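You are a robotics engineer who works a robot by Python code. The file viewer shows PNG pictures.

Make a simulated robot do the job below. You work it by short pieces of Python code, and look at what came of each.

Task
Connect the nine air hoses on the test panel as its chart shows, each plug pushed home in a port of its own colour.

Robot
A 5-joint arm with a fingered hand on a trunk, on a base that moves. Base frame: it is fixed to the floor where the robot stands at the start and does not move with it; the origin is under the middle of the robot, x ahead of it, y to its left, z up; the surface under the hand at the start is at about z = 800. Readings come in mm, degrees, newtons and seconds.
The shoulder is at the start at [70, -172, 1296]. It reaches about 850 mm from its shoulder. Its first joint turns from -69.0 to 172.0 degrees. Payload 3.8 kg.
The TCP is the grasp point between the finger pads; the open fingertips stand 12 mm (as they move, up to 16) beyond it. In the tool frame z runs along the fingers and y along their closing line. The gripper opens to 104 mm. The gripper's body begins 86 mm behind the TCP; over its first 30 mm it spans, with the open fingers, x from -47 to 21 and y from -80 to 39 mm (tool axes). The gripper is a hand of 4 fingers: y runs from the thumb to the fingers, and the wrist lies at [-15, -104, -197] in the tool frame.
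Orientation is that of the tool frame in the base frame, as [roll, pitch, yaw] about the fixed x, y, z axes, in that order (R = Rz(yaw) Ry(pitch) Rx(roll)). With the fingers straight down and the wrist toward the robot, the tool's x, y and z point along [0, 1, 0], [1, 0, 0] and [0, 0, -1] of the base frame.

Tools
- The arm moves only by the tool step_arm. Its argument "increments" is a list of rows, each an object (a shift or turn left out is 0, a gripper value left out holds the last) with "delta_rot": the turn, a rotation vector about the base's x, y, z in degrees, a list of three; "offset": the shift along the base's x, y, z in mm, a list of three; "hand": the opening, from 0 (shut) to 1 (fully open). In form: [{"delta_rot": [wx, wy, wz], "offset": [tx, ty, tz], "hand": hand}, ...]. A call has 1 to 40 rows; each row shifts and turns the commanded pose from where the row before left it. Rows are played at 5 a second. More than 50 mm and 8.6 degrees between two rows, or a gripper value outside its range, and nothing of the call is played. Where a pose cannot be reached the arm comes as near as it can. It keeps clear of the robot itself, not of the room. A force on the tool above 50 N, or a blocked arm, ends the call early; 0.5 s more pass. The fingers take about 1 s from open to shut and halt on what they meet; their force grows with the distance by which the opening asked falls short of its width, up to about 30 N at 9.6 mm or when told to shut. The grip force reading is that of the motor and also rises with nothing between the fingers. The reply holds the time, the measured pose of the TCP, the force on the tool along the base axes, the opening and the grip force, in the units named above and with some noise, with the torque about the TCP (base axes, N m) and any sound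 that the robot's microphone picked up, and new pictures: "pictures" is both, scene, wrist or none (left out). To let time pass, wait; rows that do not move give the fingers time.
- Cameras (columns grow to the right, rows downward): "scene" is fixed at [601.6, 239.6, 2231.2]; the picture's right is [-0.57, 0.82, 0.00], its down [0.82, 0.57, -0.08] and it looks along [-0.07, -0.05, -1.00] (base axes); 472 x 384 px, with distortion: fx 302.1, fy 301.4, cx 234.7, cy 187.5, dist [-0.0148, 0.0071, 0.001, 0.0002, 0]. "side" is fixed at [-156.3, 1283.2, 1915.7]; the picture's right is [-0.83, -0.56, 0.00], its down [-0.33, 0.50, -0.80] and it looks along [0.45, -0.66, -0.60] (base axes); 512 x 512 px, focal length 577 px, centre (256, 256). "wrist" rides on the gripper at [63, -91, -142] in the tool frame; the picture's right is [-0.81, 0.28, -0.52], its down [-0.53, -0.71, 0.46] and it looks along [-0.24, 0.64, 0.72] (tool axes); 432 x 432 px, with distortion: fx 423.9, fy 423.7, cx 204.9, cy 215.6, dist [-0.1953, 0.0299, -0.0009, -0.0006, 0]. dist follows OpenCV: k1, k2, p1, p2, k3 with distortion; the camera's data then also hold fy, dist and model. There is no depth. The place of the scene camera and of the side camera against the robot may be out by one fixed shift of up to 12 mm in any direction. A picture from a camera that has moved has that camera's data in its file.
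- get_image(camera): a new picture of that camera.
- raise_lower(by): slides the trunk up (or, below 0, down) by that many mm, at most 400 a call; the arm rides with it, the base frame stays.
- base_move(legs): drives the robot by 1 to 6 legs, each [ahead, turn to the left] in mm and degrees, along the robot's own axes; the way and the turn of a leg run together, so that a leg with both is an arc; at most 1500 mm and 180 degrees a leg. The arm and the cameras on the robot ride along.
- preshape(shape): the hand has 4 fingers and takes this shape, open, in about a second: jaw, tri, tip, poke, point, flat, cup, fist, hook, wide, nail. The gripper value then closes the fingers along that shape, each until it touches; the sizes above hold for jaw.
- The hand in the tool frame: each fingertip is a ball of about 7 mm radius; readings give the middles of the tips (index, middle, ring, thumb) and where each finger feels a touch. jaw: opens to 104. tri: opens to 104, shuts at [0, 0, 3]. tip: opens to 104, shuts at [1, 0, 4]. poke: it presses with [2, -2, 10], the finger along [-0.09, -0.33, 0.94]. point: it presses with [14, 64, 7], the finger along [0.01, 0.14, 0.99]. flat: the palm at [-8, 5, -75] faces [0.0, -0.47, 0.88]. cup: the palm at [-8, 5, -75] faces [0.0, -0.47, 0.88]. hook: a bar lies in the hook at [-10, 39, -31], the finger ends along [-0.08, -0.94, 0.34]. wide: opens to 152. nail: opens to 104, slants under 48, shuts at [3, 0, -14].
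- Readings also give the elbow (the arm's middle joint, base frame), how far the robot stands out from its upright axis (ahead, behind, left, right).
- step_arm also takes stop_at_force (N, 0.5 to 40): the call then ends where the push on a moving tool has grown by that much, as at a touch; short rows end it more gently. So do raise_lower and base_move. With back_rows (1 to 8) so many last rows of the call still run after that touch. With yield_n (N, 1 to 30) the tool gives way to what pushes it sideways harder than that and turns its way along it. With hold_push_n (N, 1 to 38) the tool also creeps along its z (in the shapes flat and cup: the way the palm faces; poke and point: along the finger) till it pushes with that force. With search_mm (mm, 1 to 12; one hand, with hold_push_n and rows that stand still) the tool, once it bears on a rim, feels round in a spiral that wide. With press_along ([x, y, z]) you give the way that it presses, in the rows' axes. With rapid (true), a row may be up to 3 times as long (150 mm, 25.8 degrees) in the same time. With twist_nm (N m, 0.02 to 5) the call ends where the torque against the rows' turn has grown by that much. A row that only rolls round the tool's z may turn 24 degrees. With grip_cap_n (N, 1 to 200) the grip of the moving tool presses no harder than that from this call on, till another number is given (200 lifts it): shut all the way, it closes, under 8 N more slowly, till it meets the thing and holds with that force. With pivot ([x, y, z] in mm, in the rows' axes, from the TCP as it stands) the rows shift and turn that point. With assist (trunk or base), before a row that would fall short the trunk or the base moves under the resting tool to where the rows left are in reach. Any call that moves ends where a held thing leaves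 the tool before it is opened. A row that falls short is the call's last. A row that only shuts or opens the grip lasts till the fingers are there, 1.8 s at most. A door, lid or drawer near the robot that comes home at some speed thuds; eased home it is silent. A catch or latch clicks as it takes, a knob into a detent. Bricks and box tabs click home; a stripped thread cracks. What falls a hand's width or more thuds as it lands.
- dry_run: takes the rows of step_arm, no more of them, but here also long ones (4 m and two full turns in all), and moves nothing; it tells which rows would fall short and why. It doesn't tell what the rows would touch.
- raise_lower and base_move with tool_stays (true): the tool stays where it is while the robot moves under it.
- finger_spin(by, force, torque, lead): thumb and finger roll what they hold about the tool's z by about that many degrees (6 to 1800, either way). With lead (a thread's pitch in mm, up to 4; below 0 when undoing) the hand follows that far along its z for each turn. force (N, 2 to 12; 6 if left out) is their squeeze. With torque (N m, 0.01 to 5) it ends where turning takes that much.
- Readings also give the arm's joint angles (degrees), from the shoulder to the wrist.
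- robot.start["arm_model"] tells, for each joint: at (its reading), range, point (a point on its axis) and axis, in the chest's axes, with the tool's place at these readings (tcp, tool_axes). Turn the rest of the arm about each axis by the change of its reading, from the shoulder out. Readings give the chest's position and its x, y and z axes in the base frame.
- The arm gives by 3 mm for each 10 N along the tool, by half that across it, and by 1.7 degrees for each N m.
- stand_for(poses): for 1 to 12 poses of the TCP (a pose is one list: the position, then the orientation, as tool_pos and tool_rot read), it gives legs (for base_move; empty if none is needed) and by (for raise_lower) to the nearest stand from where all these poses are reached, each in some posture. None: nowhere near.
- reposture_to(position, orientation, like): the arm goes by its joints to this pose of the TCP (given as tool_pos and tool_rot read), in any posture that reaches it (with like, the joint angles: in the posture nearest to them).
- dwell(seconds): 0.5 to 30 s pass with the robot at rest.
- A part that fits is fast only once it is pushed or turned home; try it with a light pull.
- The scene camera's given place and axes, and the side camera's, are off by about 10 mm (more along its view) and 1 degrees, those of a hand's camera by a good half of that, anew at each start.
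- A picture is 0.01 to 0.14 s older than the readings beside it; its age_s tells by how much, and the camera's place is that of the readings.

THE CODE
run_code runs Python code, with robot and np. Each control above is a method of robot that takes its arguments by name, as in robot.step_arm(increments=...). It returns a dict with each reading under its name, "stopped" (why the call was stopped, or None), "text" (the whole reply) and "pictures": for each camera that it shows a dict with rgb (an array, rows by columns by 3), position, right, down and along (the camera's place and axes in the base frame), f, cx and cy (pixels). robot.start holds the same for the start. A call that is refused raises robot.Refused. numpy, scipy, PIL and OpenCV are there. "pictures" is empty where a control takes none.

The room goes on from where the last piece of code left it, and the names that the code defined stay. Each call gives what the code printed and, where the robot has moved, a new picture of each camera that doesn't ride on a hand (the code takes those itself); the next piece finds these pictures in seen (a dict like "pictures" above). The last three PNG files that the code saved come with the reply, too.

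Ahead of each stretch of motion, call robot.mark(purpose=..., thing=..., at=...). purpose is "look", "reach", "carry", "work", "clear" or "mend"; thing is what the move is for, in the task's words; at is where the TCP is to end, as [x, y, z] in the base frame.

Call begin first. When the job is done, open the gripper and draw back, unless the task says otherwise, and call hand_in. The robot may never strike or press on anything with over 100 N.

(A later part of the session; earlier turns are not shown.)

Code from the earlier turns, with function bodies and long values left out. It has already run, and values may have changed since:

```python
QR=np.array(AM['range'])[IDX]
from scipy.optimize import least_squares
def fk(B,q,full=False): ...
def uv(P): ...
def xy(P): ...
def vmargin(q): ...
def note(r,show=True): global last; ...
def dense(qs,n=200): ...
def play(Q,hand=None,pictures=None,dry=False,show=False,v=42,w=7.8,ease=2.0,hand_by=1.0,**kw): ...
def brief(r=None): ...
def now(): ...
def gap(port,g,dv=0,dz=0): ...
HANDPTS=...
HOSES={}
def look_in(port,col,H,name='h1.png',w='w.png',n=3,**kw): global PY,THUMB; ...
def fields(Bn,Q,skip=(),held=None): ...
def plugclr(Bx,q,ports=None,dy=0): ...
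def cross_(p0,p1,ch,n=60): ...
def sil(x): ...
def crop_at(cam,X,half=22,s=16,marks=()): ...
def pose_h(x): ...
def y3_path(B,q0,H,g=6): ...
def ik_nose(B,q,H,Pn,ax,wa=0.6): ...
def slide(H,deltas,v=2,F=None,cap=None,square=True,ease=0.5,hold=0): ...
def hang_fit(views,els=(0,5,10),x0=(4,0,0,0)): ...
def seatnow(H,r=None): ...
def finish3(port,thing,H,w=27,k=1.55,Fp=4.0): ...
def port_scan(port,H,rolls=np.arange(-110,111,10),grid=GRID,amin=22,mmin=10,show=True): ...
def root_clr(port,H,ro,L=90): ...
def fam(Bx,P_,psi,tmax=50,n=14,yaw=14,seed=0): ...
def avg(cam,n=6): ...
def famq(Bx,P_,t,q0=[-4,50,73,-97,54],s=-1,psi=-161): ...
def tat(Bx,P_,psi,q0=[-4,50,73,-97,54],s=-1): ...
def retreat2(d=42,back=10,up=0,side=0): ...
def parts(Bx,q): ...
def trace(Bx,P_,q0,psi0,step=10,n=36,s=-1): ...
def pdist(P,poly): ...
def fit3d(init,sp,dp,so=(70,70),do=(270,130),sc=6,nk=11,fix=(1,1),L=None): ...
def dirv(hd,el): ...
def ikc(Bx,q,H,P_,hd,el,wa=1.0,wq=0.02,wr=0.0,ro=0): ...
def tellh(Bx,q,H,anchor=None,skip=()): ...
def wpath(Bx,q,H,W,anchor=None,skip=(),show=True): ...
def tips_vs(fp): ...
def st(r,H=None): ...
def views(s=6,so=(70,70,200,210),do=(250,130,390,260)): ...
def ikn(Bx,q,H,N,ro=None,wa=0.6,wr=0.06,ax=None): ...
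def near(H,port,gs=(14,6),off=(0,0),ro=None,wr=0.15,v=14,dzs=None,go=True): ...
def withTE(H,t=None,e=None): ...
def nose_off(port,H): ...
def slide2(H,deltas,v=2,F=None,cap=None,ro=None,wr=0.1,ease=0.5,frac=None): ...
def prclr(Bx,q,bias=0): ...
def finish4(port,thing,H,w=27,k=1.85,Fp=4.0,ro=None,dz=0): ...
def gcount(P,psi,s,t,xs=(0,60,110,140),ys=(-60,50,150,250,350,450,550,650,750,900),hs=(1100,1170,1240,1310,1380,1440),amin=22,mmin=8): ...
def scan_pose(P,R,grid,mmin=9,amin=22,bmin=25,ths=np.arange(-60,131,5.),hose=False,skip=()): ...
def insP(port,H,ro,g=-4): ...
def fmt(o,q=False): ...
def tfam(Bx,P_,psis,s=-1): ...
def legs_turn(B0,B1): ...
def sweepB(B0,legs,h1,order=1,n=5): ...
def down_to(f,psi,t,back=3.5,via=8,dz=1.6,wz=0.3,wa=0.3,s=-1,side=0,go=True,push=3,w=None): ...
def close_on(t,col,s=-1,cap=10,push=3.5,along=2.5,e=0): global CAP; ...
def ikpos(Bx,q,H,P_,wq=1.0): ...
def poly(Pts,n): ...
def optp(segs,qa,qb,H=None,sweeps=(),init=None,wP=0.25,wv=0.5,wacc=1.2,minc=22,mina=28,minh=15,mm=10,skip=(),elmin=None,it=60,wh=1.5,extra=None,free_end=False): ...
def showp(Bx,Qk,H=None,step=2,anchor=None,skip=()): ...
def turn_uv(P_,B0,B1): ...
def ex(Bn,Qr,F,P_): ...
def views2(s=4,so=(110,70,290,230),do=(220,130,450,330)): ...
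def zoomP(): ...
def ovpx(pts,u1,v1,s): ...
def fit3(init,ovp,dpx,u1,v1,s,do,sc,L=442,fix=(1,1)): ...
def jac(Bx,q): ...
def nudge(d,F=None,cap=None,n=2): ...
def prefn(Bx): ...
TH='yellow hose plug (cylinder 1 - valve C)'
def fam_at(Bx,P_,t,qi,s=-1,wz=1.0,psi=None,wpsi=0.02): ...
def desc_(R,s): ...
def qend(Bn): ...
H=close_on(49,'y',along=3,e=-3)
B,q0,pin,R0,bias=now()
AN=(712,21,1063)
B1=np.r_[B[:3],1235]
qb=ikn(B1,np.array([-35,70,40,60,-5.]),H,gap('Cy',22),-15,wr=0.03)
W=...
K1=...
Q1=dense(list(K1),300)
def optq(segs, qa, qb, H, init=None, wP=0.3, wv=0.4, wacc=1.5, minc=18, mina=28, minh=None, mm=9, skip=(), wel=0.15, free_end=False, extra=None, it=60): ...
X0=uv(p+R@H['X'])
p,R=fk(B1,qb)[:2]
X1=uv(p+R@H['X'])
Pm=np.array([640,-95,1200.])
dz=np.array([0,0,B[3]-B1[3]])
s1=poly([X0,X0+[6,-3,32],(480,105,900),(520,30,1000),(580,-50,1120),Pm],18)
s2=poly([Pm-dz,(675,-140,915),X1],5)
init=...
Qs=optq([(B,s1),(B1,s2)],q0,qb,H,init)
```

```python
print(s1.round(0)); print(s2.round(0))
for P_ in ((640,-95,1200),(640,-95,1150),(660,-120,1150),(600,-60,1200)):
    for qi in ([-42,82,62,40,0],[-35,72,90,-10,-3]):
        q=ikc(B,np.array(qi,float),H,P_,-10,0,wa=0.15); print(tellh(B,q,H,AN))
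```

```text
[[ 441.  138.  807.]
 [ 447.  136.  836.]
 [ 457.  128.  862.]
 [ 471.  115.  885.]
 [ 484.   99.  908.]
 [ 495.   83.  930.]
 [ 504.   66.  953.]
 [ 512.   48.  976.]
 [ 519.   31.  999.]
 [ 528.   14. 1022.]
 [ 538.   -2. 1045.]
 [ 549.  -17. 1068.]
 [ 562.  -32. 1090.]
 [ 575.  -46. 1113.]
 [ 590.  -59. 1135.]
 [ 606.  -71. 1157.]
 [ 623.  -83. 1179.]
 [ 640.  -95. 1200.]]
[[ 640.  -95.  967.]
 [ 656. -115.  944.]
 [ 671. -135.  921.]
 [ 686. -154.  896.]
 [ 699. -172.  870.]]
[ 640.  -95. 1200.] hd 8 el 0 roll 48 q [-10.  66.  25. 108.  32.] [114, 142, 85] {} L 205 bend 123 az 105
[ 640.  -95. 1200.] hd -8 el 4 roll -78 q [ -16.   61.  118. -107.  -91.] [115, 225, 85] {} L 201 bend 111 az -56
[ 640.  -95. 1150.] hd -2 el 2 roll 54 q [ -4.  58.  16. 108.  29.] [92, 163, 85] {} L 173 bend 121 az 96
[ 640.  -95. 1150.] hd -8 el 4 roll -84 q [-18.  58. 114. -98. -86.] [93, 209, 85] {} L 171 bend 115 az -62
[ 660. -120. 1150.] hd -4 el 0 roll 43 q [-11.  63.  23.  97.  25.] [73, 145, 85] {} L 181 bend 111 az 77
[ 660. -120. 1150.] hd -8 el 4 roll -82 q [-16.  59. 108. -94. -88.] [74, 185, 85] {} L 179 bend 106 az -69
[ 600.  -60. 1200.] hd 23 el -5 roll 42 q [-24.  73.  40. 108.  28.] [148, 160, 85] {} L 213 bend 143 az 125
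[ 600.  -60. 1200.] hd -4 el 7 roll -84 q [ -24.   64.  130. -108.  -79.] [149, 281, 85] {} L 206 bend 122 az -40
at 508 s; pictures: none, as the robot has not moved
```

```python
def pos_fix(Bx,P_,q4,qi,q5=0):
    def res_(x):
        p,R=fk(Bx,np.r_[x,q4,q5])[:2]; return uv(p+R@H['X'])-P_
    s=least_squares(res_,qi,bounds=(QR[:3,0]+6,QR[:3,1]-6)); return np.r_[s.x,q4,q5],np.linalg.norm(s.fun)
for th in (22,30,38):
  Bx=np.r_[B[:2],th,B[3]]
  for P_ in ((620,-60,1070),(620,-60,1130),(620,-60,1190),(660,-115,1070),(660,-115,1130),(660,-115,1170)):
    for q4 in (0,50):
        q,e=pos_fix(Bx,np.array(P_,float),q4,[-40,80,90]); print(th,round(e),tellh(Bx,q,H,AN))
```

```text
22 67 [ 656.  -48. 1014.] hd -2 el -4 roll -29 q [-57.  92.  92.   0.   0.] [68, 180, 53] {} L 116 bend 130 az -72
22 27 [ 634.  -55. 1048.] hd 17 el -13 roll -7 q [-57.  92.  70.  50.   0.] [90, 158, 80] {} L 131 bend 151 az -54
22 116 [ 688.  -38. 1039.] hd -2 el -0 roll -28 q [-52.  92.  92.   0.   0.] [42, 170, 21] {} L 79 bend 125 az -54
22 75 [ 664.  -46. 1071.] hd 16 el -9 roll -7 q [-52.  92.  69.  50.   0.] [63, 153, 57] {} L 102 bend 150 az -13
22 161 [ 726.  -26. 1074.] hd -3 el 5 roll -26 q [-47.  92.  91.   0.   0.] [17, 162, 12] {} L 47 bend 98 az -15
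22 121 [ 699.  -34. 1103.] hd 16 el -3 roll -7 q [-47.  92.  69.  50.   0.] [37, 153, 48] {} L 83 bend 130 az 33
22 51 [ 690. -113. 1029.] hd -7 el 0 roll -35 q [-56.  91.  84.   0.   0.] [31, 165, 62] {} L 143 bend 102 az -50
22 10 [ 666. -115. 1062.] hd 11 el -10 roll -13 q [-56.  91.  62.  50.   0.] [56, 161, 61] {} L 156 bend 127 az -23
22 98 [ 724. -110. 1057.] hd -8 el 5 roll -34 q [-51.  91.  83.   0.   0.] [-3, 156, 62] {'cyl2_hand': 25} L 129 bend 88 az -37
22 57 [ 697. -112. 1087.] hd 10 el -6 roll -14 q [-51.  91.  60.  50.   0.] [24, 161, 62] {} L 145 bend 116 az -6
22 127 [ 749. -108. 1080.] hd -9 el 8 roll -33 q [-48.  91.  81.   0.   0.] [-10, 152, 69] {'cyl2_hand': 10, 'cap2_hand': 9} L 127 bend 74 az -27
22 86 [ 721. -110. 1109.] hd 9 el -2 roll -14 q [-48.  91.  59.  50.   0.] [9, 163, 75] {} L 144 bend 105 az 5
30 101 [671. -49. 983.] hd -3 el -6 roll -33 q [-60.  86.  86.   0.   0.] [53, 152, 34] {} L 122 bend 116 az -87
30 61 [ 651.  -53. 1018.] hd 16 el -16 roll -10 q [-60.  86.  64.  50.   0.] [74, 129, 65] {} L 122 bend 136 az -68
30 153 [ 700.  -45. 1001.] hd -0 el -4 roll -36 q [-60.  90.  84.   0.   0.] [28, 135, 25] {} L 97 bend 109 az -82
30 112 [ 679.  -49. 1035.] hd 18 el -15 roll -13 q [-60.  90.  62.  50.   0.] [49, 120, 46] {} L 98 bend 134 az -56
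30 202 [ 738.  -41. 1027.] hd 0 el 0 roll -37 q [-57.  91.  82.   0.   0.] [5, 122, -9] {'cyl1_hand': 14, 'cyl2_hand': 27} L 72 bend 88 az -67
30 162 [ 714.  -45. 1060.] hd 17 el -11 roll -15 q [-57.  91.  60.  50.   0.] [17, 120, 42] {} L 76 bend 122 az -24
30 82 [ 706. -117. 1002.] hd -7 el -1 roll -40 q [-60.  87.  77.   0.   0.] [16, 135, 57] {} L 151 bend 95 az -65
30 42 [ 683. -116. 1036.] hd 10 el -13 roll -17 q [-60.  87.  55.  50.   0.] [39, 132, 52] {} L 152 bend 117 az -38
30 131 [ 738. -122. 1025.] hd -5 el 1 roll -43 q [-60.  90.  75.   0.   0.] [3, 121, 53] {'cyl2_hand': 10} L 146 bend 85 az -58
30 90 [ 714. -120. 1058.] hd 11 el -12 roll -21 q [-60.  90.  52.  50.   0.] [9, 130, 49] {} L 147 bend 109 az -29
30 163 [ 763. -126. 1045.] hd -5 el 4 roll -44 q [-58.  91.  72.   0.   0.] [-13, 114, 50] {'cyl2_hand': -13, 'cap2_hand': 4} L 149 bend 75 az -52
30 122 [ 737. -124. 1076.] hd 10 el -9 roll -23 q [-58.  91.  50.  50.   0.] [4, 134, 50] {'cyl2_hand': 29, 'cap2_hand': 24} L 150 bend 101 az -20
38 131 [687. -54. 957.] hd -6 el -5 roll -35 q [-60.  77.  78.   0.   0.] [37, 132, 13] {} L 135 bend 103 az -92
38 91 [666. -56. 992.] hd 12 el -16 roll -12 q [-60.  77.  56.  50.   0.] [58, 112, 56] {} L 124 bend 120 az -70
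38 182 [718. -55. 977.] hd -4 el -3 roll -38 q [-60.  81.  77.   0.   0.] [8, 112, 18] {} L 114 bend 94 az -88
38 142 [ 696.  -56. 1011.] hd 13 el -14 roll -15 q [-60.  81.  54.  50.   0.] [29, 101, 37] {} L 102 bend 115 az -59
38 232 [ 754.  -61. 1001.] hd -2 el 0 roll -42 q [-60.  84.  74.   0.   0.] [-15, 94, -3] {'cyl1_hand': 3, 'cyl2_hand': 8} L 104 bend 78 az -78
38 191 [ 731.  -61. 1034.] hd 14 el -13 roll -19 q [-60.  84.  51.  50.   0.] [2, 98, 38] {'cyl2_hand': 16, 'cap2_hand': 25} L 91 bend 102 az -41
38 108 [ 722. -125.  982.] hd -10 el 0 roll -43 q [-60.  78.  69.   0.   0.] [12, 114, 49] {'cyl2_hand': 22} L 164 bend 86 az -72
38 67 [ 698. -121. 1015.] hd 6 el -13 roll -20 q [-60.  78.  47.  50.   0.] [24, 114, 42] {} L 155 bend 105 az -44
38 156 [ 755. -135. 1007.] hd -9 el 3 roll -46 q [-60.  81.  66.   0.   0.] [-9, 98, 51] {'cyl2_hand': -9} L 164 bend 76 az -66
38 116 [ 730. -130. 1039.] hd 6 el -11 roll -24 q [-60.  81.  44.  50.   0.] [11, 112, 38] {'cyl2_hand': 20, 'cap2_hand': 28} L 155 bend 97 az -35
38 187 [ 779. -145. 1029.] hd -8 el 5 roll -48 q [-60.  83.  64.   0.   0.] [-28, 89, 43] {'cyl2_hand': -28, 'cap2_hand': 9, 'cyl3_hand': 22, 'cap3_hand': 23} L 172 bend 69 az -61
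38 146 [ 753. -139. 1059.] hd 6 el -9 roll -27 q [-60.  83.  41.  50.   0.] [3, 117, 34] {'cyl2_hand': 3, 'cap2_hand': 7, 'cyl3_hand': 18, 'cap3_hand': 13} L 163 bend 90 az -29
at 508 s; pictures: none, as the robot has not moved
```

```python
B1=np.r_[B[:3],1260]
qb=ikn(B1,np.array([-45,84,53,50,-1.]),H,gap('Cy',22,0,2),-15,wr=0.03); p,R=fk(B1,qb)[:2]; X1=uv(p+R@H['X'])
Pm=np.array([665,-125,1130.]); dz=np.array([0,0,B[3]-B1[3]])
s1=poly([X0,X0+[6,-3,32],(475,105,900),(525,30,990),(610,-45,1025),(655,-100,1070),Pm],20); s2=poly([Pm-dz,(685,-152,897),X1],4)
init=[q0,[17,15,45,-108,88],[6,20,75,-108,50],[-6,30,100,-102,18],[-25,55,112,-70,0],[-50,84,95,-15,-3],[-52,88,66,45,0],[-35,76,45,75,10],qb]
Qs=optq([(B,s1),(B1,s2)],q0,qb,H,init,wP=0.2,it=100)
for Bx,Qk in ((B,Qs[0]),(B1,Qs[1])):
    for q in Qk: print(tellh(Bx,q,H,AN),round(float(vmargin(q[None])[0])),parts(Bx,q)['cam'])
```

```text
cost 2246
[441. 138. 807.] hd 153 el -9 roll 0 q [ 32.  13.   9. -92. 113.] [-1, 101, 71] {'table_hand': 20} L 371 bend 34 az -87 7 [611. 173. 882.]
[454. 135. 815.] hd 163 el -4 roll -8 q [ 24.  14.  28. -99.  98.] [6, 90, 59] {'table_hand': 23} L 356 bend 40 az -83 16 [618. 190. 893.]
[465. 128. 832.] hd 175 el -3 roll -16 q [  16.   15.   47. -104.   85.] [20, 89, 51] {} L 338 bend 44 az -79 11 [613. 205. 921.]
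[475. 118. 854.] hd -172 el -6 roll -23 q [   9.   17.   65. -106.   72.] [42, 102, 44] {} L 313 bend 46 az -73 9 [597. 215. 961.]
[482. 104. 882.] hd -158 el -11 roll -25 q [   1.   20.   82. -106.   61.] [50, 128, 43] {} L 288 bend 49 az -63 9 [ 569.  219. 1005.]
[488.  88. 910.] hd -143 el -17 roll -23 q [  -6.   23.   96. -103.   51.] [52, 165, 51] {} L 265 bend 55 az -53 12 [ 531.  215. 1044.]
[495.  71. 936.] hd -126 el -20 roll -19 q [-13.  28. 108. -97.  43.] [62, 206, 55] {} L 245 bend 66 az -45 18 [ 490.  203. 1072.]
[504.  54. 959.] hd -108 el -21 roll -14 q [-21.  34. 116. -88.  35.] [74, 241, 59] {} L 229 bend 79 az -40 27 [ 452.  181. 1089.]
[516.  38. 978.] hd -90 el -18 roll -11 q [-28.  41. 120. -78.  29.] [92, 265, 65] {} L 214 bend 94 az -38 24 [ 421.  150. 1097.]
[531.  24. 990.] hd -72 el -14 roll -11 q [-35.  49. 121. -66.  23.] [105, 278, 67] {} L 201 bend 108 az -41 23 [ 403.  112. 1098.]
[550.  11. 995.] hd -56 el -9 roll -13 q [-41.  58. 119. -53.  18.] [109, 271, 61] {} L 187 bend 120 az -47 25 [ 400.   67. 1095.]
[573.  -1. 994.] hd -41 el -7 roll -16 q [-46.  67. 114. -38.  14.] [107, 262, 50] {} L 171 bend 128 az -57 20 [ 412.   19. 1092.]
[597. -15. 992.] hd -28 el -6 roll -18 q [-49.  75. 106. -22.  10.] [104, 242, 40] {} L 155 bend 131 az -67 17 [ 436.  -30. 1091.]
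[620. -32. 994.] hd -16 el -7 roll -18 q [-52.  81.  97.  -6.   7.] [106, 212, 42] {} L 141 bend 129 az -70 14 [ 467.  -77. 1096.]
[ 639.  -51. 1003.] hd -7 el -8 roll -17 q [-54.  85.  88.  11.   5.] [83, 186, 56] {} L 131 bend 127 az -64 12 [ 498. -122. 1108.]
[ 653.  -70. 1020.] hd 1 el -9 roll -15 q [-54.  88.  78.  26.   4.] [68, 169, 69] {} L 129 bend 126 az -50 12 [ 525. -162. 1125.]
[ 662.  -88. 1043.] hd 7 el -10 roll -13 q [-54.  90.  70.  40.   2.] [59, 160, 78] {} L 134 bend 127 az -33 12 [ 545. -196. 1145.]
[ 669. -102. 1068.] hd 11 el -9 roll -11 q [-53.  91.  63.  51.   1.] [53, 161, 71] {} L 144 bend 128 az -16 13 [ 559. -221. 1165.]
[ 676. -113. 1090.] hd 13 el -8 roll -9 q [-52.  91.  58.  58.   0.] [46, 166, 65] {} L 154 bend 127 az -2 14 [ 568. -239. 1181.]
[ 684. -123. 1104.] hd 13 el -6 roll -9 q [-50.  90.  54.  61.  -0.] [41, 172, 62] {} L 164 bend 122 az 4 16 [ 573. -250. 1190.]
[ 684. -123.  896.] hd 13 el -6 roll -9 q [-50.  90.  54.  61.  -0.] [34, 100, -11] {} L 229 bend 107 az -64 16 [ 573. -250.  982.]
[ 690. -139.  895.] hd 10 el -4 roll -11 q [-49.  89.  53.  59.  -1.] [32, 108, -5] {} L 238 bend 105 az -61 17 [ 569. -259.  978.]
[ 695. -156.  885.] hd 5 el -2 roll -13 q [-48.  87.  54.  54.  -1.] [26, 118, -8] {} L 255 bend 101 az -61 18 [ 562. -263.  967.]
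[ 699. -172.  872.] hd -0 el 0 roll -16 q [-47.  84.  55.  47.  -2.] [22, 127, -16] {} L 274 bend 98 az -61 19 [ 555. -264.  953.]
at 508 s; pictures: none, as the robot has not moved
```

```python
def hoseclr(Bx,q):
    p,R=fk(Bx,q)[:2]; S=p+HANDPTS[:,:3]@R.T; out={}
    for k,h in HOSES.items():
        d=np.linalg.norm(S[:,None]-h[None],axis=2)-HANDPTS[:,3:4]-2.5; i,j=np.unravel_index(d.argmin(),d.shape)
        if d[i,j]<12: out[k]=(round(d[i,j]),int(i),uv(h[j]).round(0).tolist())
    return out
qm=Qs[0][-1]
for h in range(1469,1250,-20): print(h,uv(fk(np.r_[B[:3],h],qm)[0]).round(0),hoseclr(np.r_[B[:3],h],qm))
for q in Qs[1]: print(hoseclr(B1,q))
```

```text
1469 [ 676. -127. 1109.] {}
1449 [ 676. -127. 1089.] {}
1429 [ 676. -127. 1069.] {}
1409 [ 676. -127. 1049.] {}
1389 [ 676. -127. 1029.] {}
1369 [ 676. -127. 1009.] {}
1349 [ 676. -127.  989.] {}
1329 [ 676. -127.  969.] {'y1': (7, 9, [655.0, -191.0, 1017.0])}
1309 [ 676. -127.  949.] {'y1': (-5, 9, [650.0, -186.0, 1008.0])}
1289 [ 676. -127.  929.] {'y1': (-12, 9, [644.0, -180.0, 995.0])}
1269 [ 676. -127.  909.] {'3b': (9, 9, [643.0, -201.0, 967.0]), 'y1': (-13, 9, [639.0, -176.0, 979.0])}
{'3b': (8, 9, [640.0, -200.0, 966.0]), 'y1': (-11, 9, [637.0, -173.0, 971.0])}
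{'3b': (-4, 9, [643.0, -201.0, 967.0]), 'y1': (-4, 9, [637.0, -173.0, 971.0])}
{'3b': (-8, 9, [640.0, -200.0, 966.0]), 'y1': (-4, 3, [647.0, -183.0, 1002.0])}
{'3b': (-1, 2, [612.0, -194.0, 953.0]), 'y1': (-15, 4, [618.0, -146.0, 924.0])}
at 508 s; pictures: none, as the robot has not moved
```

```python
B1=np.r_[B[:3],1265]; dz=np.array([0,0,B[3]-B1[3]])
qb=ikn(B1,np.array([-45,84,53,50,-1.]),H,gap('Cy',22,0,2),-15,wr=0.03); p,R=fk(B1,qb)[:2]; X1=uv(p+R@H['X'])
Pm=np.array([665,-92,1125.])
s1=poly([X0,X0+[6,-3,32],(475,105,900),(525,35,990),(610,-30,1020),(650,-70,1065),Pm],20); s2=poly([Pm-dz,(685,-135,897),X1],5)
Qs=optq([(B,s1),(B1,s2)],q0,qb,H,list(Qs[0][::2])+[qb],wP=0.25,it=100)
for Bx,Qk in ((B,Qs[0]),(B1,Qs[1])):
    for q in Qk: print(tellh(Bx,q,H,AN),round(float(vmargin(q[None])[0])),hoseclr(Bx,q))
qm=Qs[0][-1]
for h in range(1365,1260,-20): print(h,uv(fk(np.r_[B[:3],h],qm)[0]).round(0),hoseclr(np.r_[B[:3],h],qm))
```

```text
cost 2203
[441. 138. 807.] hd 153 el -9 roll 0 q [ 32.  13.   9. -92. 113.] [-1, 101, 71] {'table_hand': 20} L 371 bend 34 az -87 7 {}
[452. 135. 815.] hd 164 el -3 roll -9 q [  24.   14.   29. -100.   97.] [6, 92, 61] {'table_hand': 22} L 358 bend 41 az -83 15 {}
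[462. 129. 833.] hd 176 el -2 roll -18 q [  16.   15.   48. -105.   83.] [21, 91, 54] {} L 340 bend 45 az -79 10 {}
[471. 120. 856.] hd -170 el -5 roll -24 q [   8.   17.   67. -106.   70.] [42, 107, 46] {} L 316 bend 47 az -72 9 {}
[478. 107. 883.] hd -155 el -11 roll -26 q [   0.   20.   84. -106.   58.] [53, 134, 46] {} L 292 bend 51 az -63 9 {}
[485.  93. 910.] hd -139 el -17 roll -24 q [  -7.   23.   98. -101.   48.] [57, 174, 57] {} L 271 bend 59 az -53 14 {}
[492.  78. 935.] hd -121 el -21 roll -19 q [-15.  27. 109. -94.  39.] [64, 216, 62] {} L 252 bend 71 az -46 21 {}
[500.  62. 957.] hd -102 el -21 roll -14 q [-22.  33. 117. -85.  31.] [73, 251, 64] {} L 237 bend 85 az -42 27 {}
[511.  47. 975.] hd -84 el -18 roll -11 q [-30.  40. 121. -74.  25.] [89, 275, 69] {} L 224 bend 101 az -42 23 {}
[526.  35. 987.] hd -66 el -14 roll -11 q [-37.  49. 122. -62.  19.] [102, 279, 70] {} L 211 bend 116 az -45 22 {}
[544.  23. 991.] hd -50 el -10 roll -13 q [-43.  58. 120. -48.  14.] [106, 270, 63] {} L 196 bend 128 az -54 23 {}
[566.  12. 990.] hd -34 el -7 roll -16 q [-47.  68. 114. -33.   9.] [104, 261, 51] {} L 180 bend 136 az -67 19 {}
[589.  -1. 989.] hd -21 el -7 roll -18 q [-51.  75. 106. -17.   6.] [102, 245, 40] {} L 162 bend 139 az -79 15 {}
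[612. -15. 993.] hd -9 el -7 roll -17 q [-53.  81.  97.  -1.   3.] [106, 214, 37] {} L 145 bend 138 az -84 13 {}
[ 630.  -31. 1005.] hd 0 el -8 roll -16 q [-54.  86.  88.  16.   1.] [96, 187, 47] {} L 130 bend 138 az -78 12 {}
[ 643.  -47. 1024.] hd 8 el -9 roll -13 q [-55.  88.  79.  31.  -1.] [81, 169, 67] {} L 122 bend 141 az -63 11 {}
[ 652.  -62. 1048.] hd 14 el -9 roll -10 q [-54.  90.  71.  45.  -2.] [70, 159, 78] {} L 122 bend 144 az -39 12 {}
[ 659.  -73. 1074.] hd 18 el -8 roll -8 q [-53.  91.  64.  55.  -3.] [63, 159, 84] {} L 127 bend 145 az -11 13 {}
[ 666.  -82. 1096.] hd 20 el -7 roll -6 q [-52.  91.  60.  62.  -3.] [57, 163, 85] {} L 135 bend 141 az 11 14 {}
[ 674.  -92. 1111.] hd 20 el -5 roll -6 q [-50.  91.  56.  65.  -3.] [53, 168, 85] {} L 144 bend 135 az 19 16 {}
[674. -92. 908.] hd 20 el -5 roll -6 q [-50.  91.  56.  65.  -3.] [29, 94, 4] {} L 204 bend 114 az -70 16 {'y1': (5, 9, [637.0, -173.0, 971.0])}
[ 680. -110.  906.] hd 17 el -4 roll -8 q [-49.  90.  55.  64.  -3.] [32, 101, -10] {} L 215 bend 112 az -65 17 {'y1': (-9, 9, [638.0, -174.0, 975.0])}
[ 686. -131.  897.] hd 12 el -3 roll -11 q [-49.  88.  54.  59.  -3.] [35, 110, -11] {} L 233 bend 108 az -63 17 {'3b': (1, 9, [640.0, -200.0, 966.0]), 'y1': (-11, 9, [637.0, -173.0, 971.0])}
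[ 693. -151.  884.] hd 6 el -2 roll -14 q [-48.  87.  55.  52.  -3.] [28, 119, -6] {} L 253 bend 103 az -62 18 {'3b': (-6, 9, [636.0, -200.0, 965.0]), 'y1': (-3, 3, [645.0, -182.0, 998.0])}
[ 699. -172.  872.] hd -0 el 0 roll -18 q [-48.  85.  56.  44.  -3.] [22, 127, -15] {} L 274 bend 98 az -63 18 {'3b': (-3, 2, [612.0, -194.0, 953.0]), 'y1': (-14, 4, [618.0, -146.0, 924.0])}
1365 [ 667.  -97. 1012.] {}
1345 [667. -97. 992.] {}
1325 [667. -97. 972.] {}
1305 [667. -97. 952.] {}
1285 [667. -97. 932.] {'y1': (10, 9, [641.0, -178.0, 987.0])}
1265 [667. -97. 912.] {'y1': (5, 9, [637.0, -173.0, 971.0])}
at 508 s; pictures: none, as the robot has not moved
```

```python
robot.mark(purpose='carry',thing=TH,at=[float(v) for v in (fk(B1,qb)[0]+xy([28,0,0])).round(0)])
K=Qs[0].copy(); K[1]=[26,14,25,-102,102]; K[2]=[18,15,44,-107,87]
print([tellh(B,q,H) for q in K[:3]])
r=play(dense(list(K[:3]),60),v=22,grip_cap_n=12); brief(); st(r,H)
H2=look_in(None,'y',H,sx=3,st=5,se=6,dts=(0,),rng=3.6)
```

```text
["[441. 138. 807.] hd 153 el -9 roll 0 q [ 32.  13.   9. -92. 113.] [-1, 101, 71] {'table_hand': 20}", '[453. 136. 826.] hd 160 el -3 roll -5 q [  26.   14.   25. -102.  102.] [18, 83, 58] {}', '[460. 132. 839.] hd 172 el -0 roll -14 q [  18.   15.   44. -107.   87.] [28, 84, 53] {}']
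t 509.1 tcp uv [468.1 133.1 841.5] B [  96.1  265.2   21.9 1468.9] q [  17.9   15.    43.8 -106.7   87.1] F uv [0.4 0.1 0.4] w 8.6 gf 5.2 bias [ 0.6  1.7 -0.9] [ 0.1 -0.1 -0.2] stopped None
t 509.1 F [0.4, 0.1, 0.4] w 8.6 gf 5.2 tips [0.6, 11.4, 4.3] [-0.1, -12.2, 3.2] touch [[-0.3, 8.2, 3.6], None, None, [0.2, -6.5, 2.4]] z 839.1 [-0.7  0.3]
in hand [-3.31  0.41  6.99 48.8  -6.64] sd [0.4  0.53 0.9  0.53 0.91] 68 69 0.32
rings {}
plug centre from the tips middle: along 4.7, outward -0.5; tips apart 23.6 w 8.6 gf 5.2 [[-0.3, 8.2, 3.6], None, None, [0.2, -6.5, 2.4]]
   e from the tips -0.9
at 509 s; pictures: scene, side, w.png, h1.png
```

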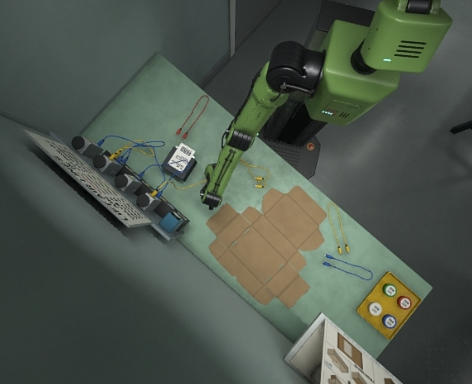

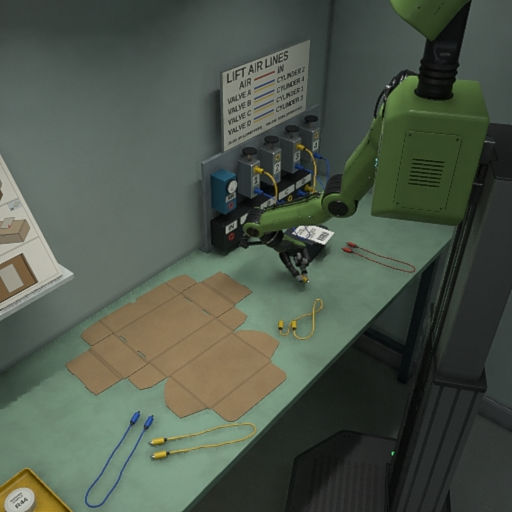

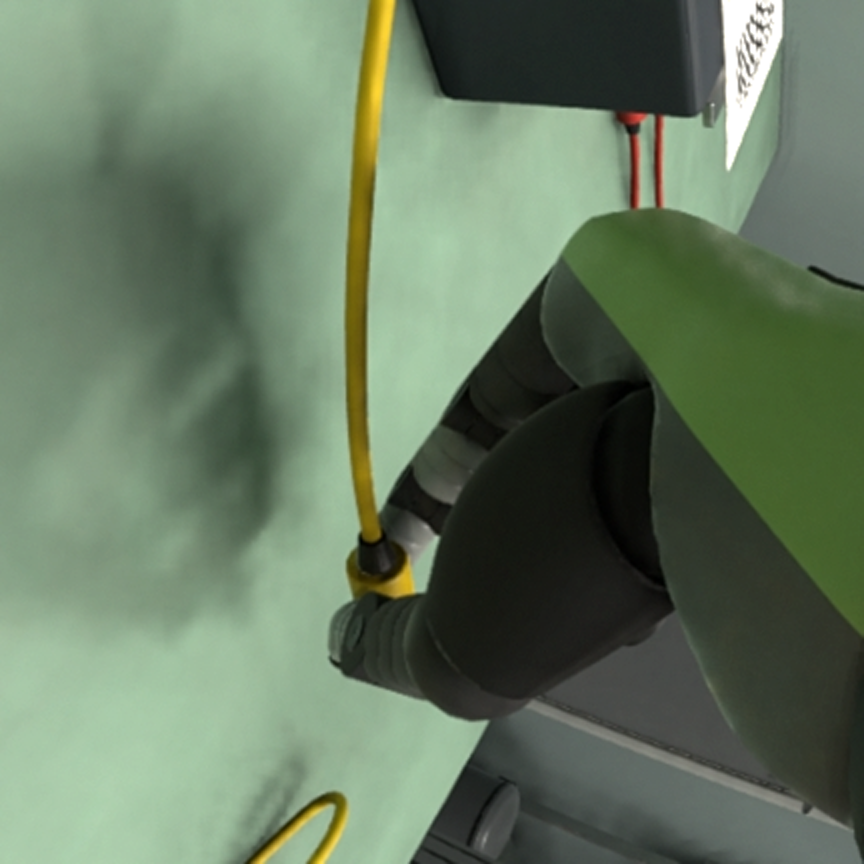

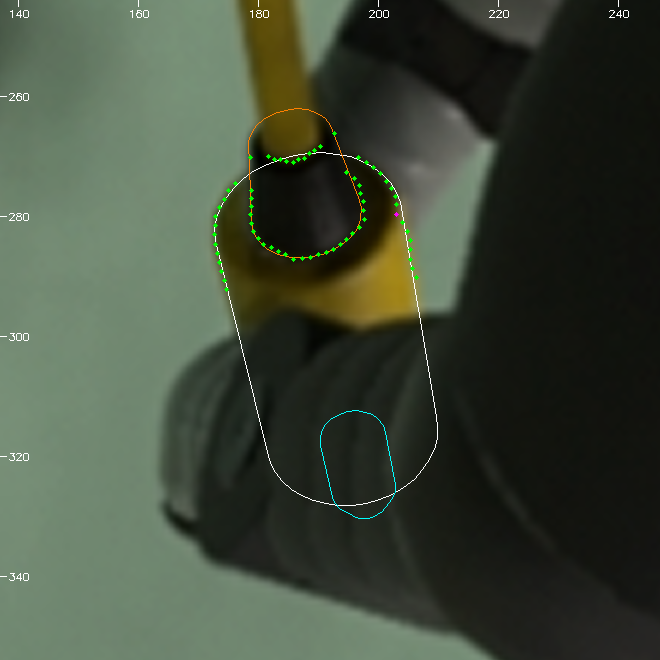

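```python
H=H2; B,q0,pin,R0,bias=now()
K=np.vstack([q0,Qs[0][3:]]); K[1]=[9,17,65,-106,71]
r=play(dense(list(K),300),v=34,grip_cap_n=14); brief(); st(r,H)
H2=look_in(None,'y',H,sx=3,st=5,se=6,dts=(0,),rng=3.6)
views2()
```

```text
t 516.2 tcp uv [ 669.3  -95.5 1115. ] B [  96.   264.9   21.9 1468.8] q [-50.4  91.4  56.6  65.3  -3.3] F uv [-0.2 -0.3  0.2] w 6.8 gf 6.6 bias [ 2.3  1.  -1. ] [ 0.  -0.1  0. ] stopped None
t 516.2 F [-0.2, -0.3, 0.2] w 6.8 gf 6.6 tips [0.7, 11.6, 5.2] [0.9, -11.0, 2.2] touch [[-0.2, 8.4, 3.7], None, None, [-0.2, -6.6, 3.5]] z 1112.4 [-0.8  2.4]
in hand [-2.35  0.52  6.03 48.44 -7.67] sd [0.44 0.53 0.91 0.88 1.12] 50 50 0.25
rings {'2b': ([-0.8, 1.9], 11.81, 42), '2y': ([-0.9, 1.6], 11.78, 48)}
plug centre from the tips middle: along 3.8, outward -0.8; tips apart 22.8 w 6.8 gf 6.6 [[-0.2, 8.4, 3.7], None, None, [-0.2, -6.6, 3.5]]
   e from the tips -6.0
at 517 s; pictures: scene, side, h1.png, sd.png, sc.png
```

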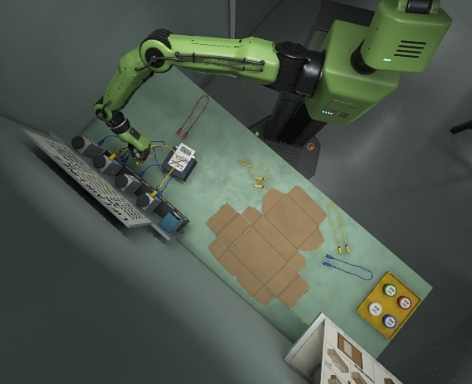

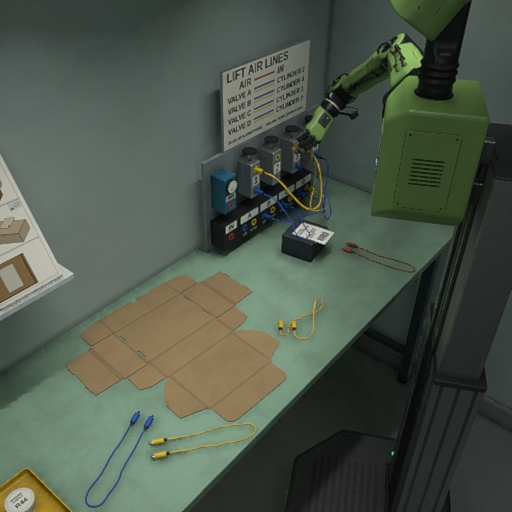

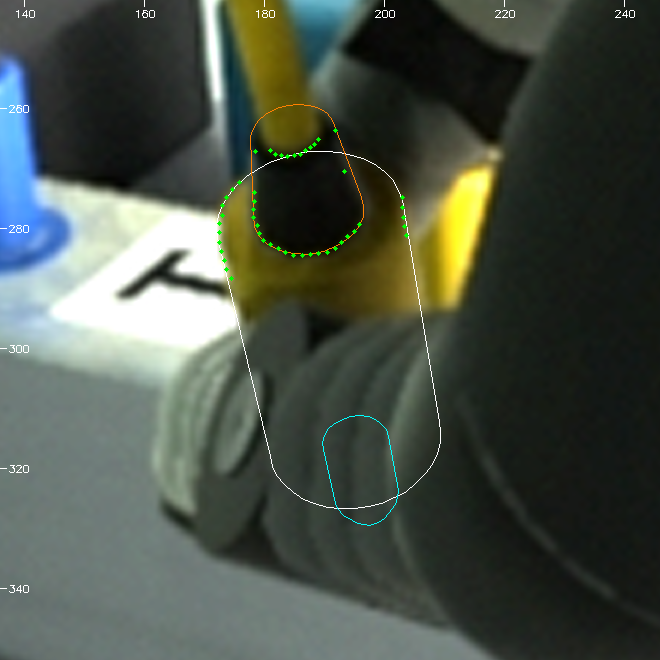

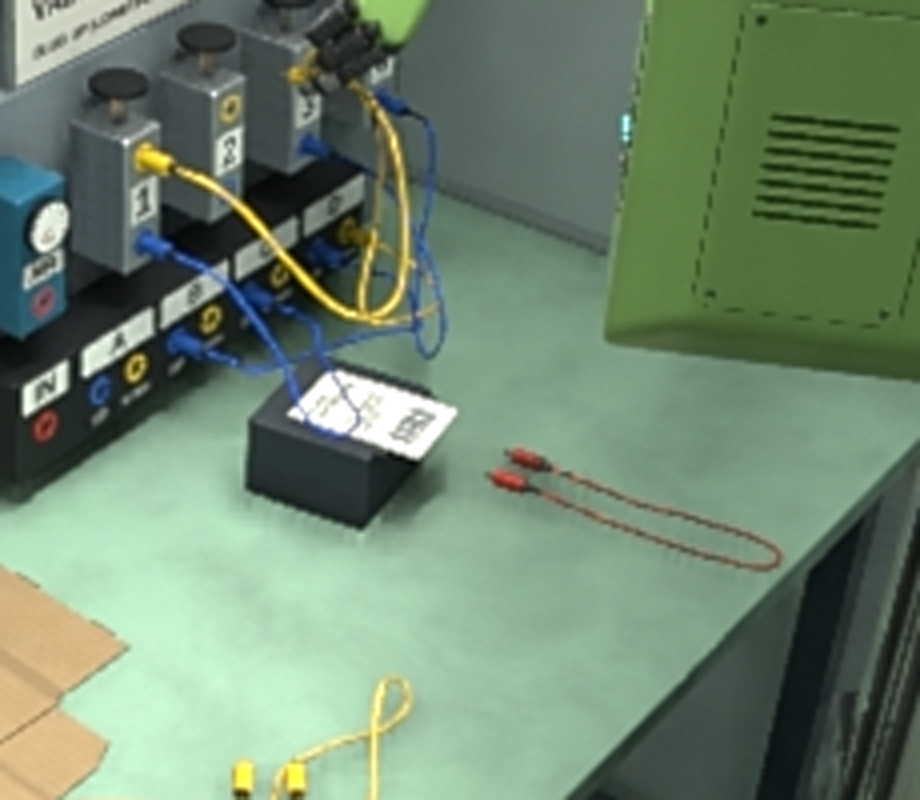

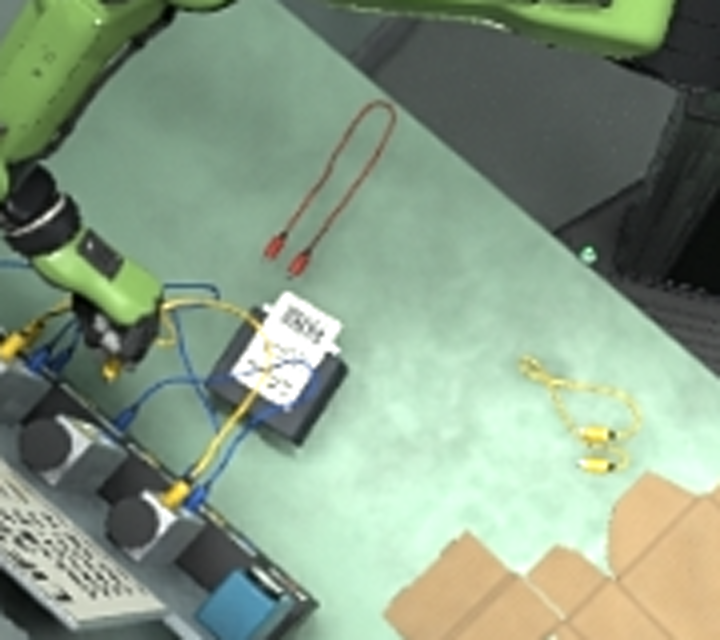

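```python
H=H2; B,q0,pin,R0,bias=now()
for h in (1240,1255,1265):
  Bx=np.r_[B[:3],h]
  for g in (22,0,-12):
    q=ikn(Bx,np.array([-45,84,53,50,-1.]),H,gap('Cy',g),-15,wr=0.03); print(h,g,tellh(Bx,q,H,AN),round(float(vmargin(q[None])[0])),plugclr(Bx,q),hoseclr(Bx,q))
  print('  after descent',tellh(Bx,q0,H),hoseclr(Bx,q0))
```

```text
1240 22 [ 699. -172.  870.] hd 0 el -0 roll -12 q [-45.  84.  52.  53.  -1.] [22, 124, -11] {} L 275 bend 98 az -58 21 {'Db': 26.8, 'Cb': 24.3, 'face': 37.7} {'3b': (0, 2, [612.0, -194.0, 953.0]), 'y1': (-11, 4, [620.0, -148.0, 926.0])}
1240 0 [ 721. -172.  870.] hd -0 el 0 roll -21 q [-49.  89.  56.  42.  -1.] [0, 101, -19] {'manifold_hand': 29} L 273 bend 93 az -67 17 {'Db': 22.6, 'Cb': 10.5, 'face': 15.7} {'3b': (-18, 2, [629.0, -198.0, 962.0]), 'y1': (-13, 8, [645.0, -182.0, 998.0]), 'b3': (11, 12, [696.0, -125.0, 871.0])}
1240 -12 [ 733. -172.  870.] hd -0 el 0 roll -27 q [-51.  93.  59.  36.  -1.] [-12, 88, -31] {'manifold_hand': 17} L 273 bend 91 az -72 15 {'Db': 23.7, 'Cb': 3.5, 'face': 3.7} {'3b': (-10, 2, [636.0, -200.0, 965.0]), 'y1': (-31, 8, [645.0, -182.0, 998.0]), 'b3': (8, 11, [681.0, -120.0, 872.0])}
  after descent [672. -94. 884.] hd 19 el -6 roll -7 q [-50.  91.  57.  65.  -3.] [12, 93, -8] {'printer_hand': 15} {'y1': (-7, 8, [644.0, -180.0, 995.0]), 'b3': (10, 12, [631.0, -86.0, 880.0])}
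1255 22 [ 699. -172.  870.] hd -0 el 0 roll -17 q [-47.  85.  55.  46.  -3.] [22, 124, -11] {} L 275 bend 98 az -63 19 {'Db': 27.5, 'Cb': 24.8, 'face': 37.7} {'3b': (-6, 2, [612.0, -194.0, 953.0]), 'y1': (-10, 4, [618.0, -146.0, 924.0])}
1255 0 [ 721. -172.  870.] hd -0 el 0 roll -27 q [-52.  91.  60.  34.  -3.] [0, 100, -22] {'manifold_hand': 29} L 273 bend 93 az -73 14 {'Db': 23.9, 'Cb': 11.0, 'face': 15.7} {'3b': (-11, 2, [626.0, -198.0, 960.0]), 'y1': (-22, 8, [644.0, -180.0, 995.0]), 'b3': (10, 16, [696.0, -125.0, 871.0])}
1255 -12 [ 733. -172.  870.] hd -0 el 0 roll -34 q [-55.  95.  63.  26.  -3.] [-12, 88, -30] {'manifold_hand': 17} L 273 bend 91 az -79 11 {'Db': 25.4, 'Cb': 3.9, 'face': 3.7} {'3b': (1, 2, [636.0, -200.0, 965.0]), 'y1': (-30, 8, [644.0, -180.0, 995.0]), 'b3': (3, 11, [681.0, -120.0, 872.0])}
  after descent [672. -94. 899.] hd 19 el -6 roll -7 q [-50.  91.  57.  65.  -3.] [21, 93, -1] {} {'y1': (-1, 8, [648.0, -184.0, 1005.0])}
1265 22 [ 699. -172.  870.] hd -0 el 0 roll -21 q [-49.  86.  58.  41.  -5.] [22, 123, -9] {} L 275 bend 98 az -67 17 {'Db': 28.1, 'Cb': 25.3, 'face': 37.7} {'3b': (-8, 2, [612.0, -194.0, 953.0]), 'y1': (-9, 4, [616.0, -143.0, 922.0])}
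1265 0 [ 721. -172.  870.] hd -0 el 0 roll -32 q [-54.  93.  64.  27.  -4.] [0, 100, -24] {'manifold_hand': 29} L 273 bend 93 az -78 12 {'Db': 25.2, 'Cb': 11.6, 'face': 15.7} {'3b': (-2, 2, [626.0, -198.0, 960.0]), 'y1': (-23, 8, [644.0, -180.0, 995.0]), 'b3': (6, 16, [696.0, -125.0, 871.0])}
1265 -12 [ 733. -172.  870.] hd -0 el -0 roll -40 q [-58.  97.  67.  18.  -3.] [-12, 88, -17] {'manifold_hand': 17} L 273 bend 90 az -85 8 {'Db': 27.2, 'Cb': 1.2, 'face': 3.7} {'3b': (12, 2, [633.0, -199.0, 963.0]), 'y1': (-17, 8, [642.0, -179.0, 991.0]), 'b3': (0, 11, [681.0, -120.0, 872.0])}
  after descent [672. -94. 909.] hd 19 el -6 roll -7 q [-50.  91.  57.  65.  -3.] [29, 93, 4] {} {'y1': (4, 8, [650.0, -186.0, 1008.0])}
at 517 s; pictures: none, as the robot has not moved
```

```python
r=note(robot.raise_lower(by=float(1250-B[3])),False); brief(); st(r,H)
H2=look_in('Cy','y',H,sx=3,st=5,se=6,dts=(0,),rng=3.0)
views()
```

```text
t 519.5 tcp uv [667.6 -95.5 898.6] B [  96.1  266.2   21.9 1251.5] q [-50.4  91.4  56.9  64.6  -3.4] F uv [ 0.1 -0.9 -0.7] w 7.3 gf 6.3 bias [-0.5 -0.3  1.1] [ 0.1 -0.   0. ] stopped None
t 519.5 F [0.0, -0.9, -0.7] w 7.3 gf 6.3 tips [0.7, 12.2, 4.6] [1.5, -12.0, 3.5] touch [[1.1, 7.9, 4.5], None, None, [0.5, -5.7, 2.1]] z 895.3 [-0.7  1.4]
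in hand [-2.65  0.77  5.78 48.63 -7.76] sd [0.79 0.56 1.28 1.71 2.29] 29 30 0.34
rings {}
plug centre from the tips middle: along 3.7, outward -1.6; tips apart 24.2 w 7.3 gf 6.3 [[1.1, 7.9, 4.5], None, None, [0.5, -5.7, 2.1]]
   e from the tips -3.2
nose-port uv [-50.9  86.4  23.3] axis off deg [18.2 -5.9]
at 520 s; pictures: scene, side, h1.png, sd.png, sc.png
```

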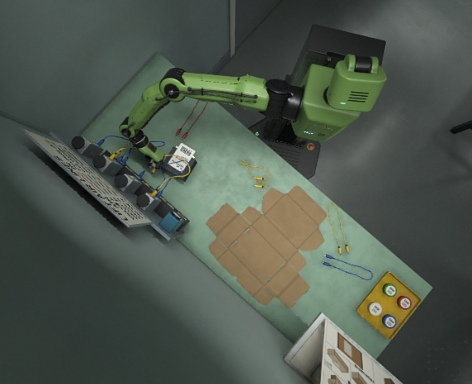

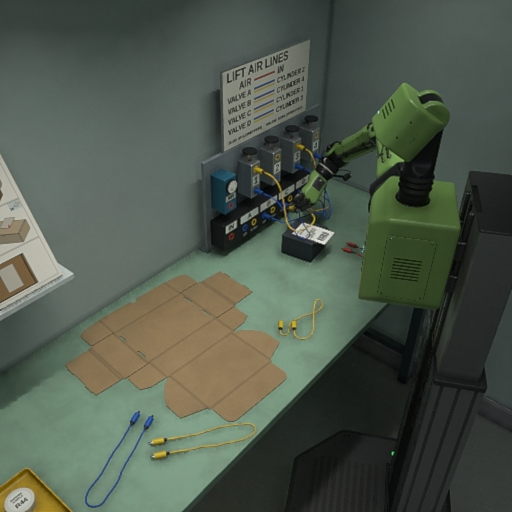

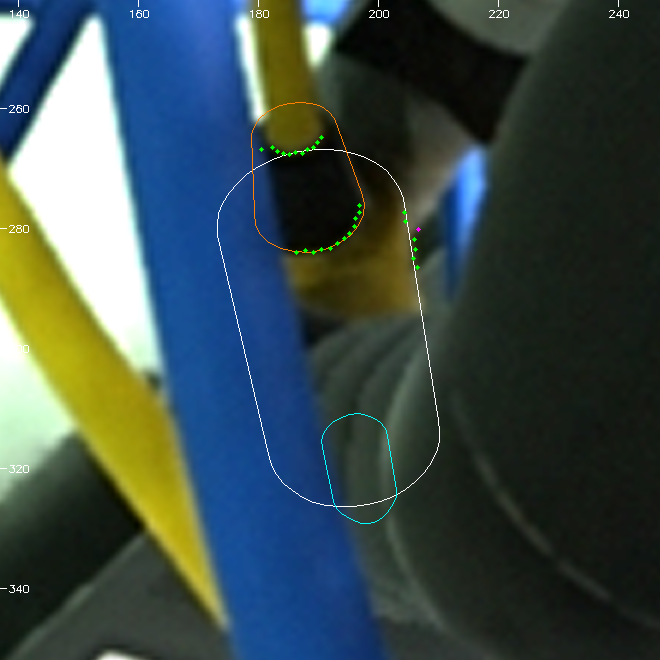

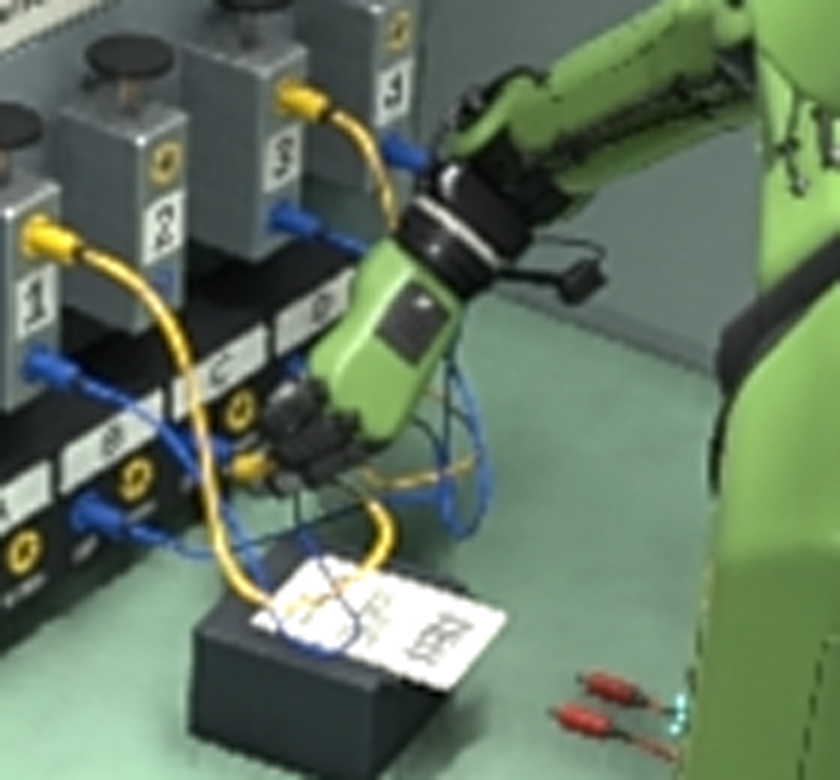

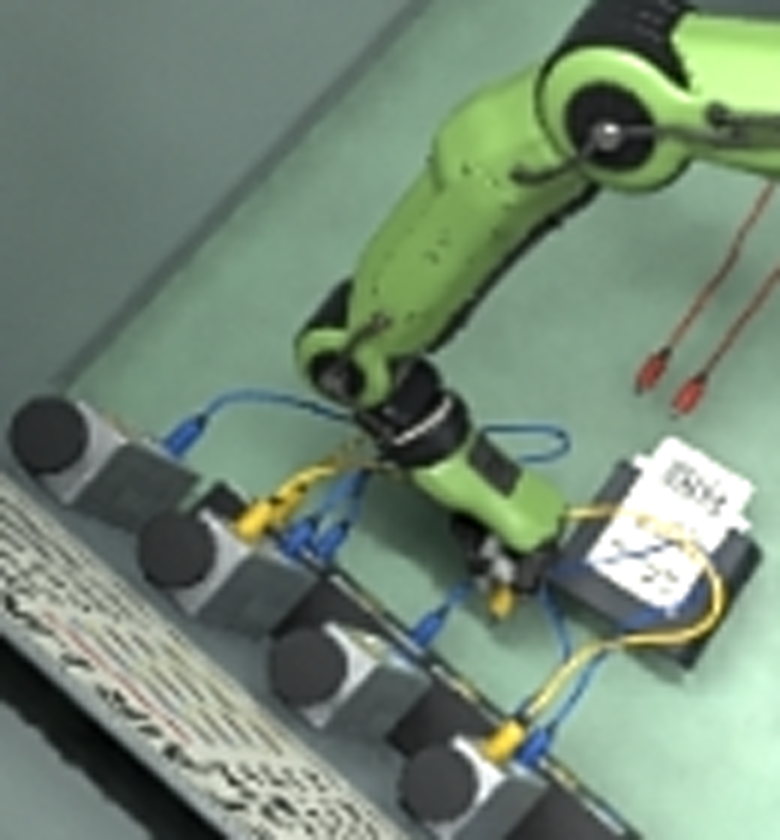

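View /workdir/runs/start0/w.png

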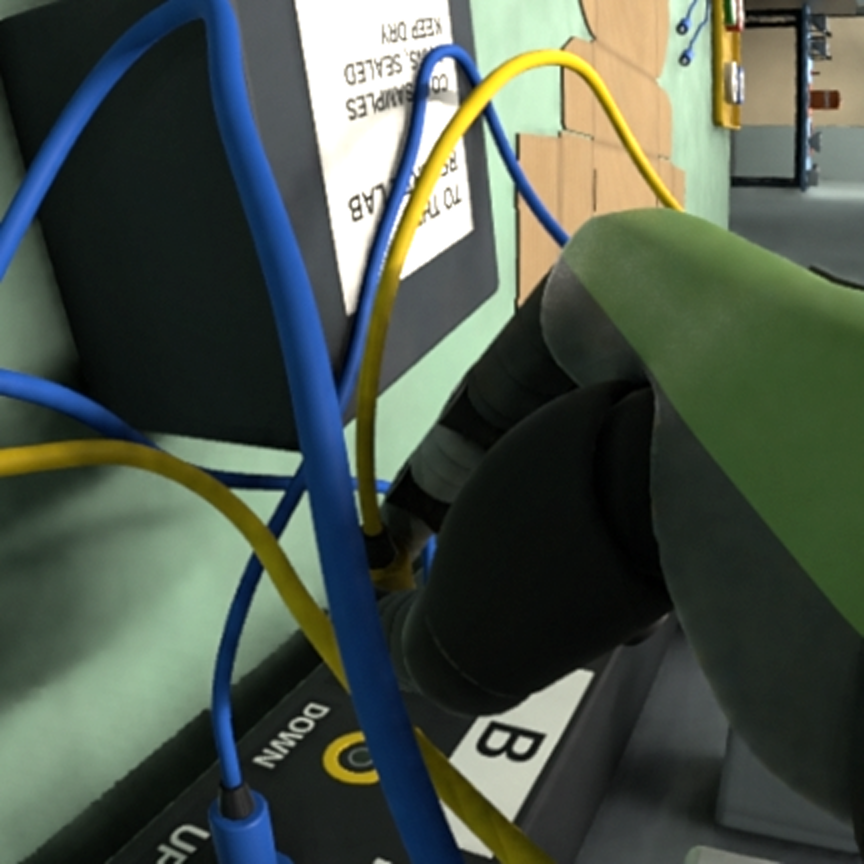

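```python
H=dict(H); H['X']=(H['X']+H2['X'])/2
B,q0,pin,R0,bias=now()
qb=ikn(B,np.array([-46,84,54,48,-2.]),H,gap('Cy',18,0,2)-bias,-15,wr=0.03); p,R=fk(B,qb)[:2]; X1=uv(p+R@H['X']); p,R=fk(B,q0)[:2]; X0=uv(p+R@H['X'])
s2=poly([X0,(686,-135,893),X1],6)
Qk=optq([(B,s2)],q0,qb,H,None,wP=0.6,it=60,minc=12)[0]
for q in Qk: print(tellh(B,q,H),plugclr(B,q),hoseclr(B,q))
r=play(dense(list(Qk),100),v=14,grip_cap_n=14,stop_at_force=6); brief(); st(r,H)
H2=look_in('Cy','y',H,sx=2,st=4,se=5,dts=(0,),rng=2.4)
```

```text
cost 47
[673. -92. 895.] hd 19 el -6 roll -7 q [-50.  91.  57.  65.  -3.] [18, 93, -3] {'printer_hand': 25} {'face': 57.4} {'y1': (-3, 8, [647.0, -183.0, 1002.0])}
[ 679. -110.  895.] hd 16 el -5 roll -9 q [-50.  90.  55.  63.  -3.] [24, 98, -7] {'printer_hand': 25} {'Cb': 29.3, 'face': 52.5} {'y1': (-7, 9, [634.0, -170.0, 960.0])}
[ 685. -127.  893.] hd 13 el -4 roll -10 q [-49.  90.  54.  61.  -3.] [30, 103, -8] {} {'face': 47.6} {'3b': (6, 9, [640.0, -200.0, 966.0]), 'y1': (-8, 9, [635.0, -171.0, 963.0])}
[ 691. -143.  888.] hd 9 el -3 roll -13 q [-49.  88.  53.  58.  -3.] [30, 109, -8] {} {'Cb': 22.4, 'face': 42.6} {'3b': (-1, 9, [643.0, -201.0, 967.0]), 'y1': (-8, 3, [647.0, -183.0, 1002.0])}
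[ 698. -158.  880.] hd 5 el -2 roll -15 q [-48.  87.  54.  52.  -3.] [24, 114, -10] {} {'Cb': 17.1, 'face': 37.7} {'3b': (-2, 2, [619.0, -196.0, 956.0]), 'y1': (-10, 4, [618.0, -146.0, 924.0])}
[ 704. -172.  871.] hd -0 el 0 roll -18 q [-47.  86.  55.  46.  -3.] [17, 120, -8] {} {'Db': 25.9, 'Cb': 22.5, 'face': 33.4} {'3b': (-8, 2, [615.0, -195.0, 955.0]), 'y1': (-8, 4, [618.0, -146.0, 924.0])}
t 523.6 tcp uv [ 697.1 -172.4  872.2] B [  95.9  265.9   21.9 1251.5] q [-47.   85.7  54.9  46.3  -2.7] F uv [-0.3  0.5  0. ] w 8.9 gf 5.7 bias [-0.5 -0.  -1.8] [ 0.   0.1 -0.1] stopped None
t 523.6 F [-0.3, 0.5, 0.0] w 8.9 gf 5.7 tips [0.8, 10.8, 4.2] [0.3, -13.2, 3.1] touch [[-0.8, 7.3, 3.4], None, None, [0.3, -6.6, 3.5]] z 870.1 [-0.7  0.5]
in hand [-2.79  0.14  5.55 50.3  -3.02] sd [0.47 0.55 0.93 1.33 2.93] 37 38 0.32
rings {}
plug centre from the tips middle: along 3.5, outward -1.3; tips apart 24.0 w 8.9 gf 5.7 [[-0.8, 7.3, 3.4], None, None, [0.3, -6.6, 3.5]]
   e from the tips -1.3
nose-port uv [-19.3   1.5  -0.2] axis off deg [ 3.8 -3.1]
at 524 s; pictures: scene, side, w.png, h1.png
```

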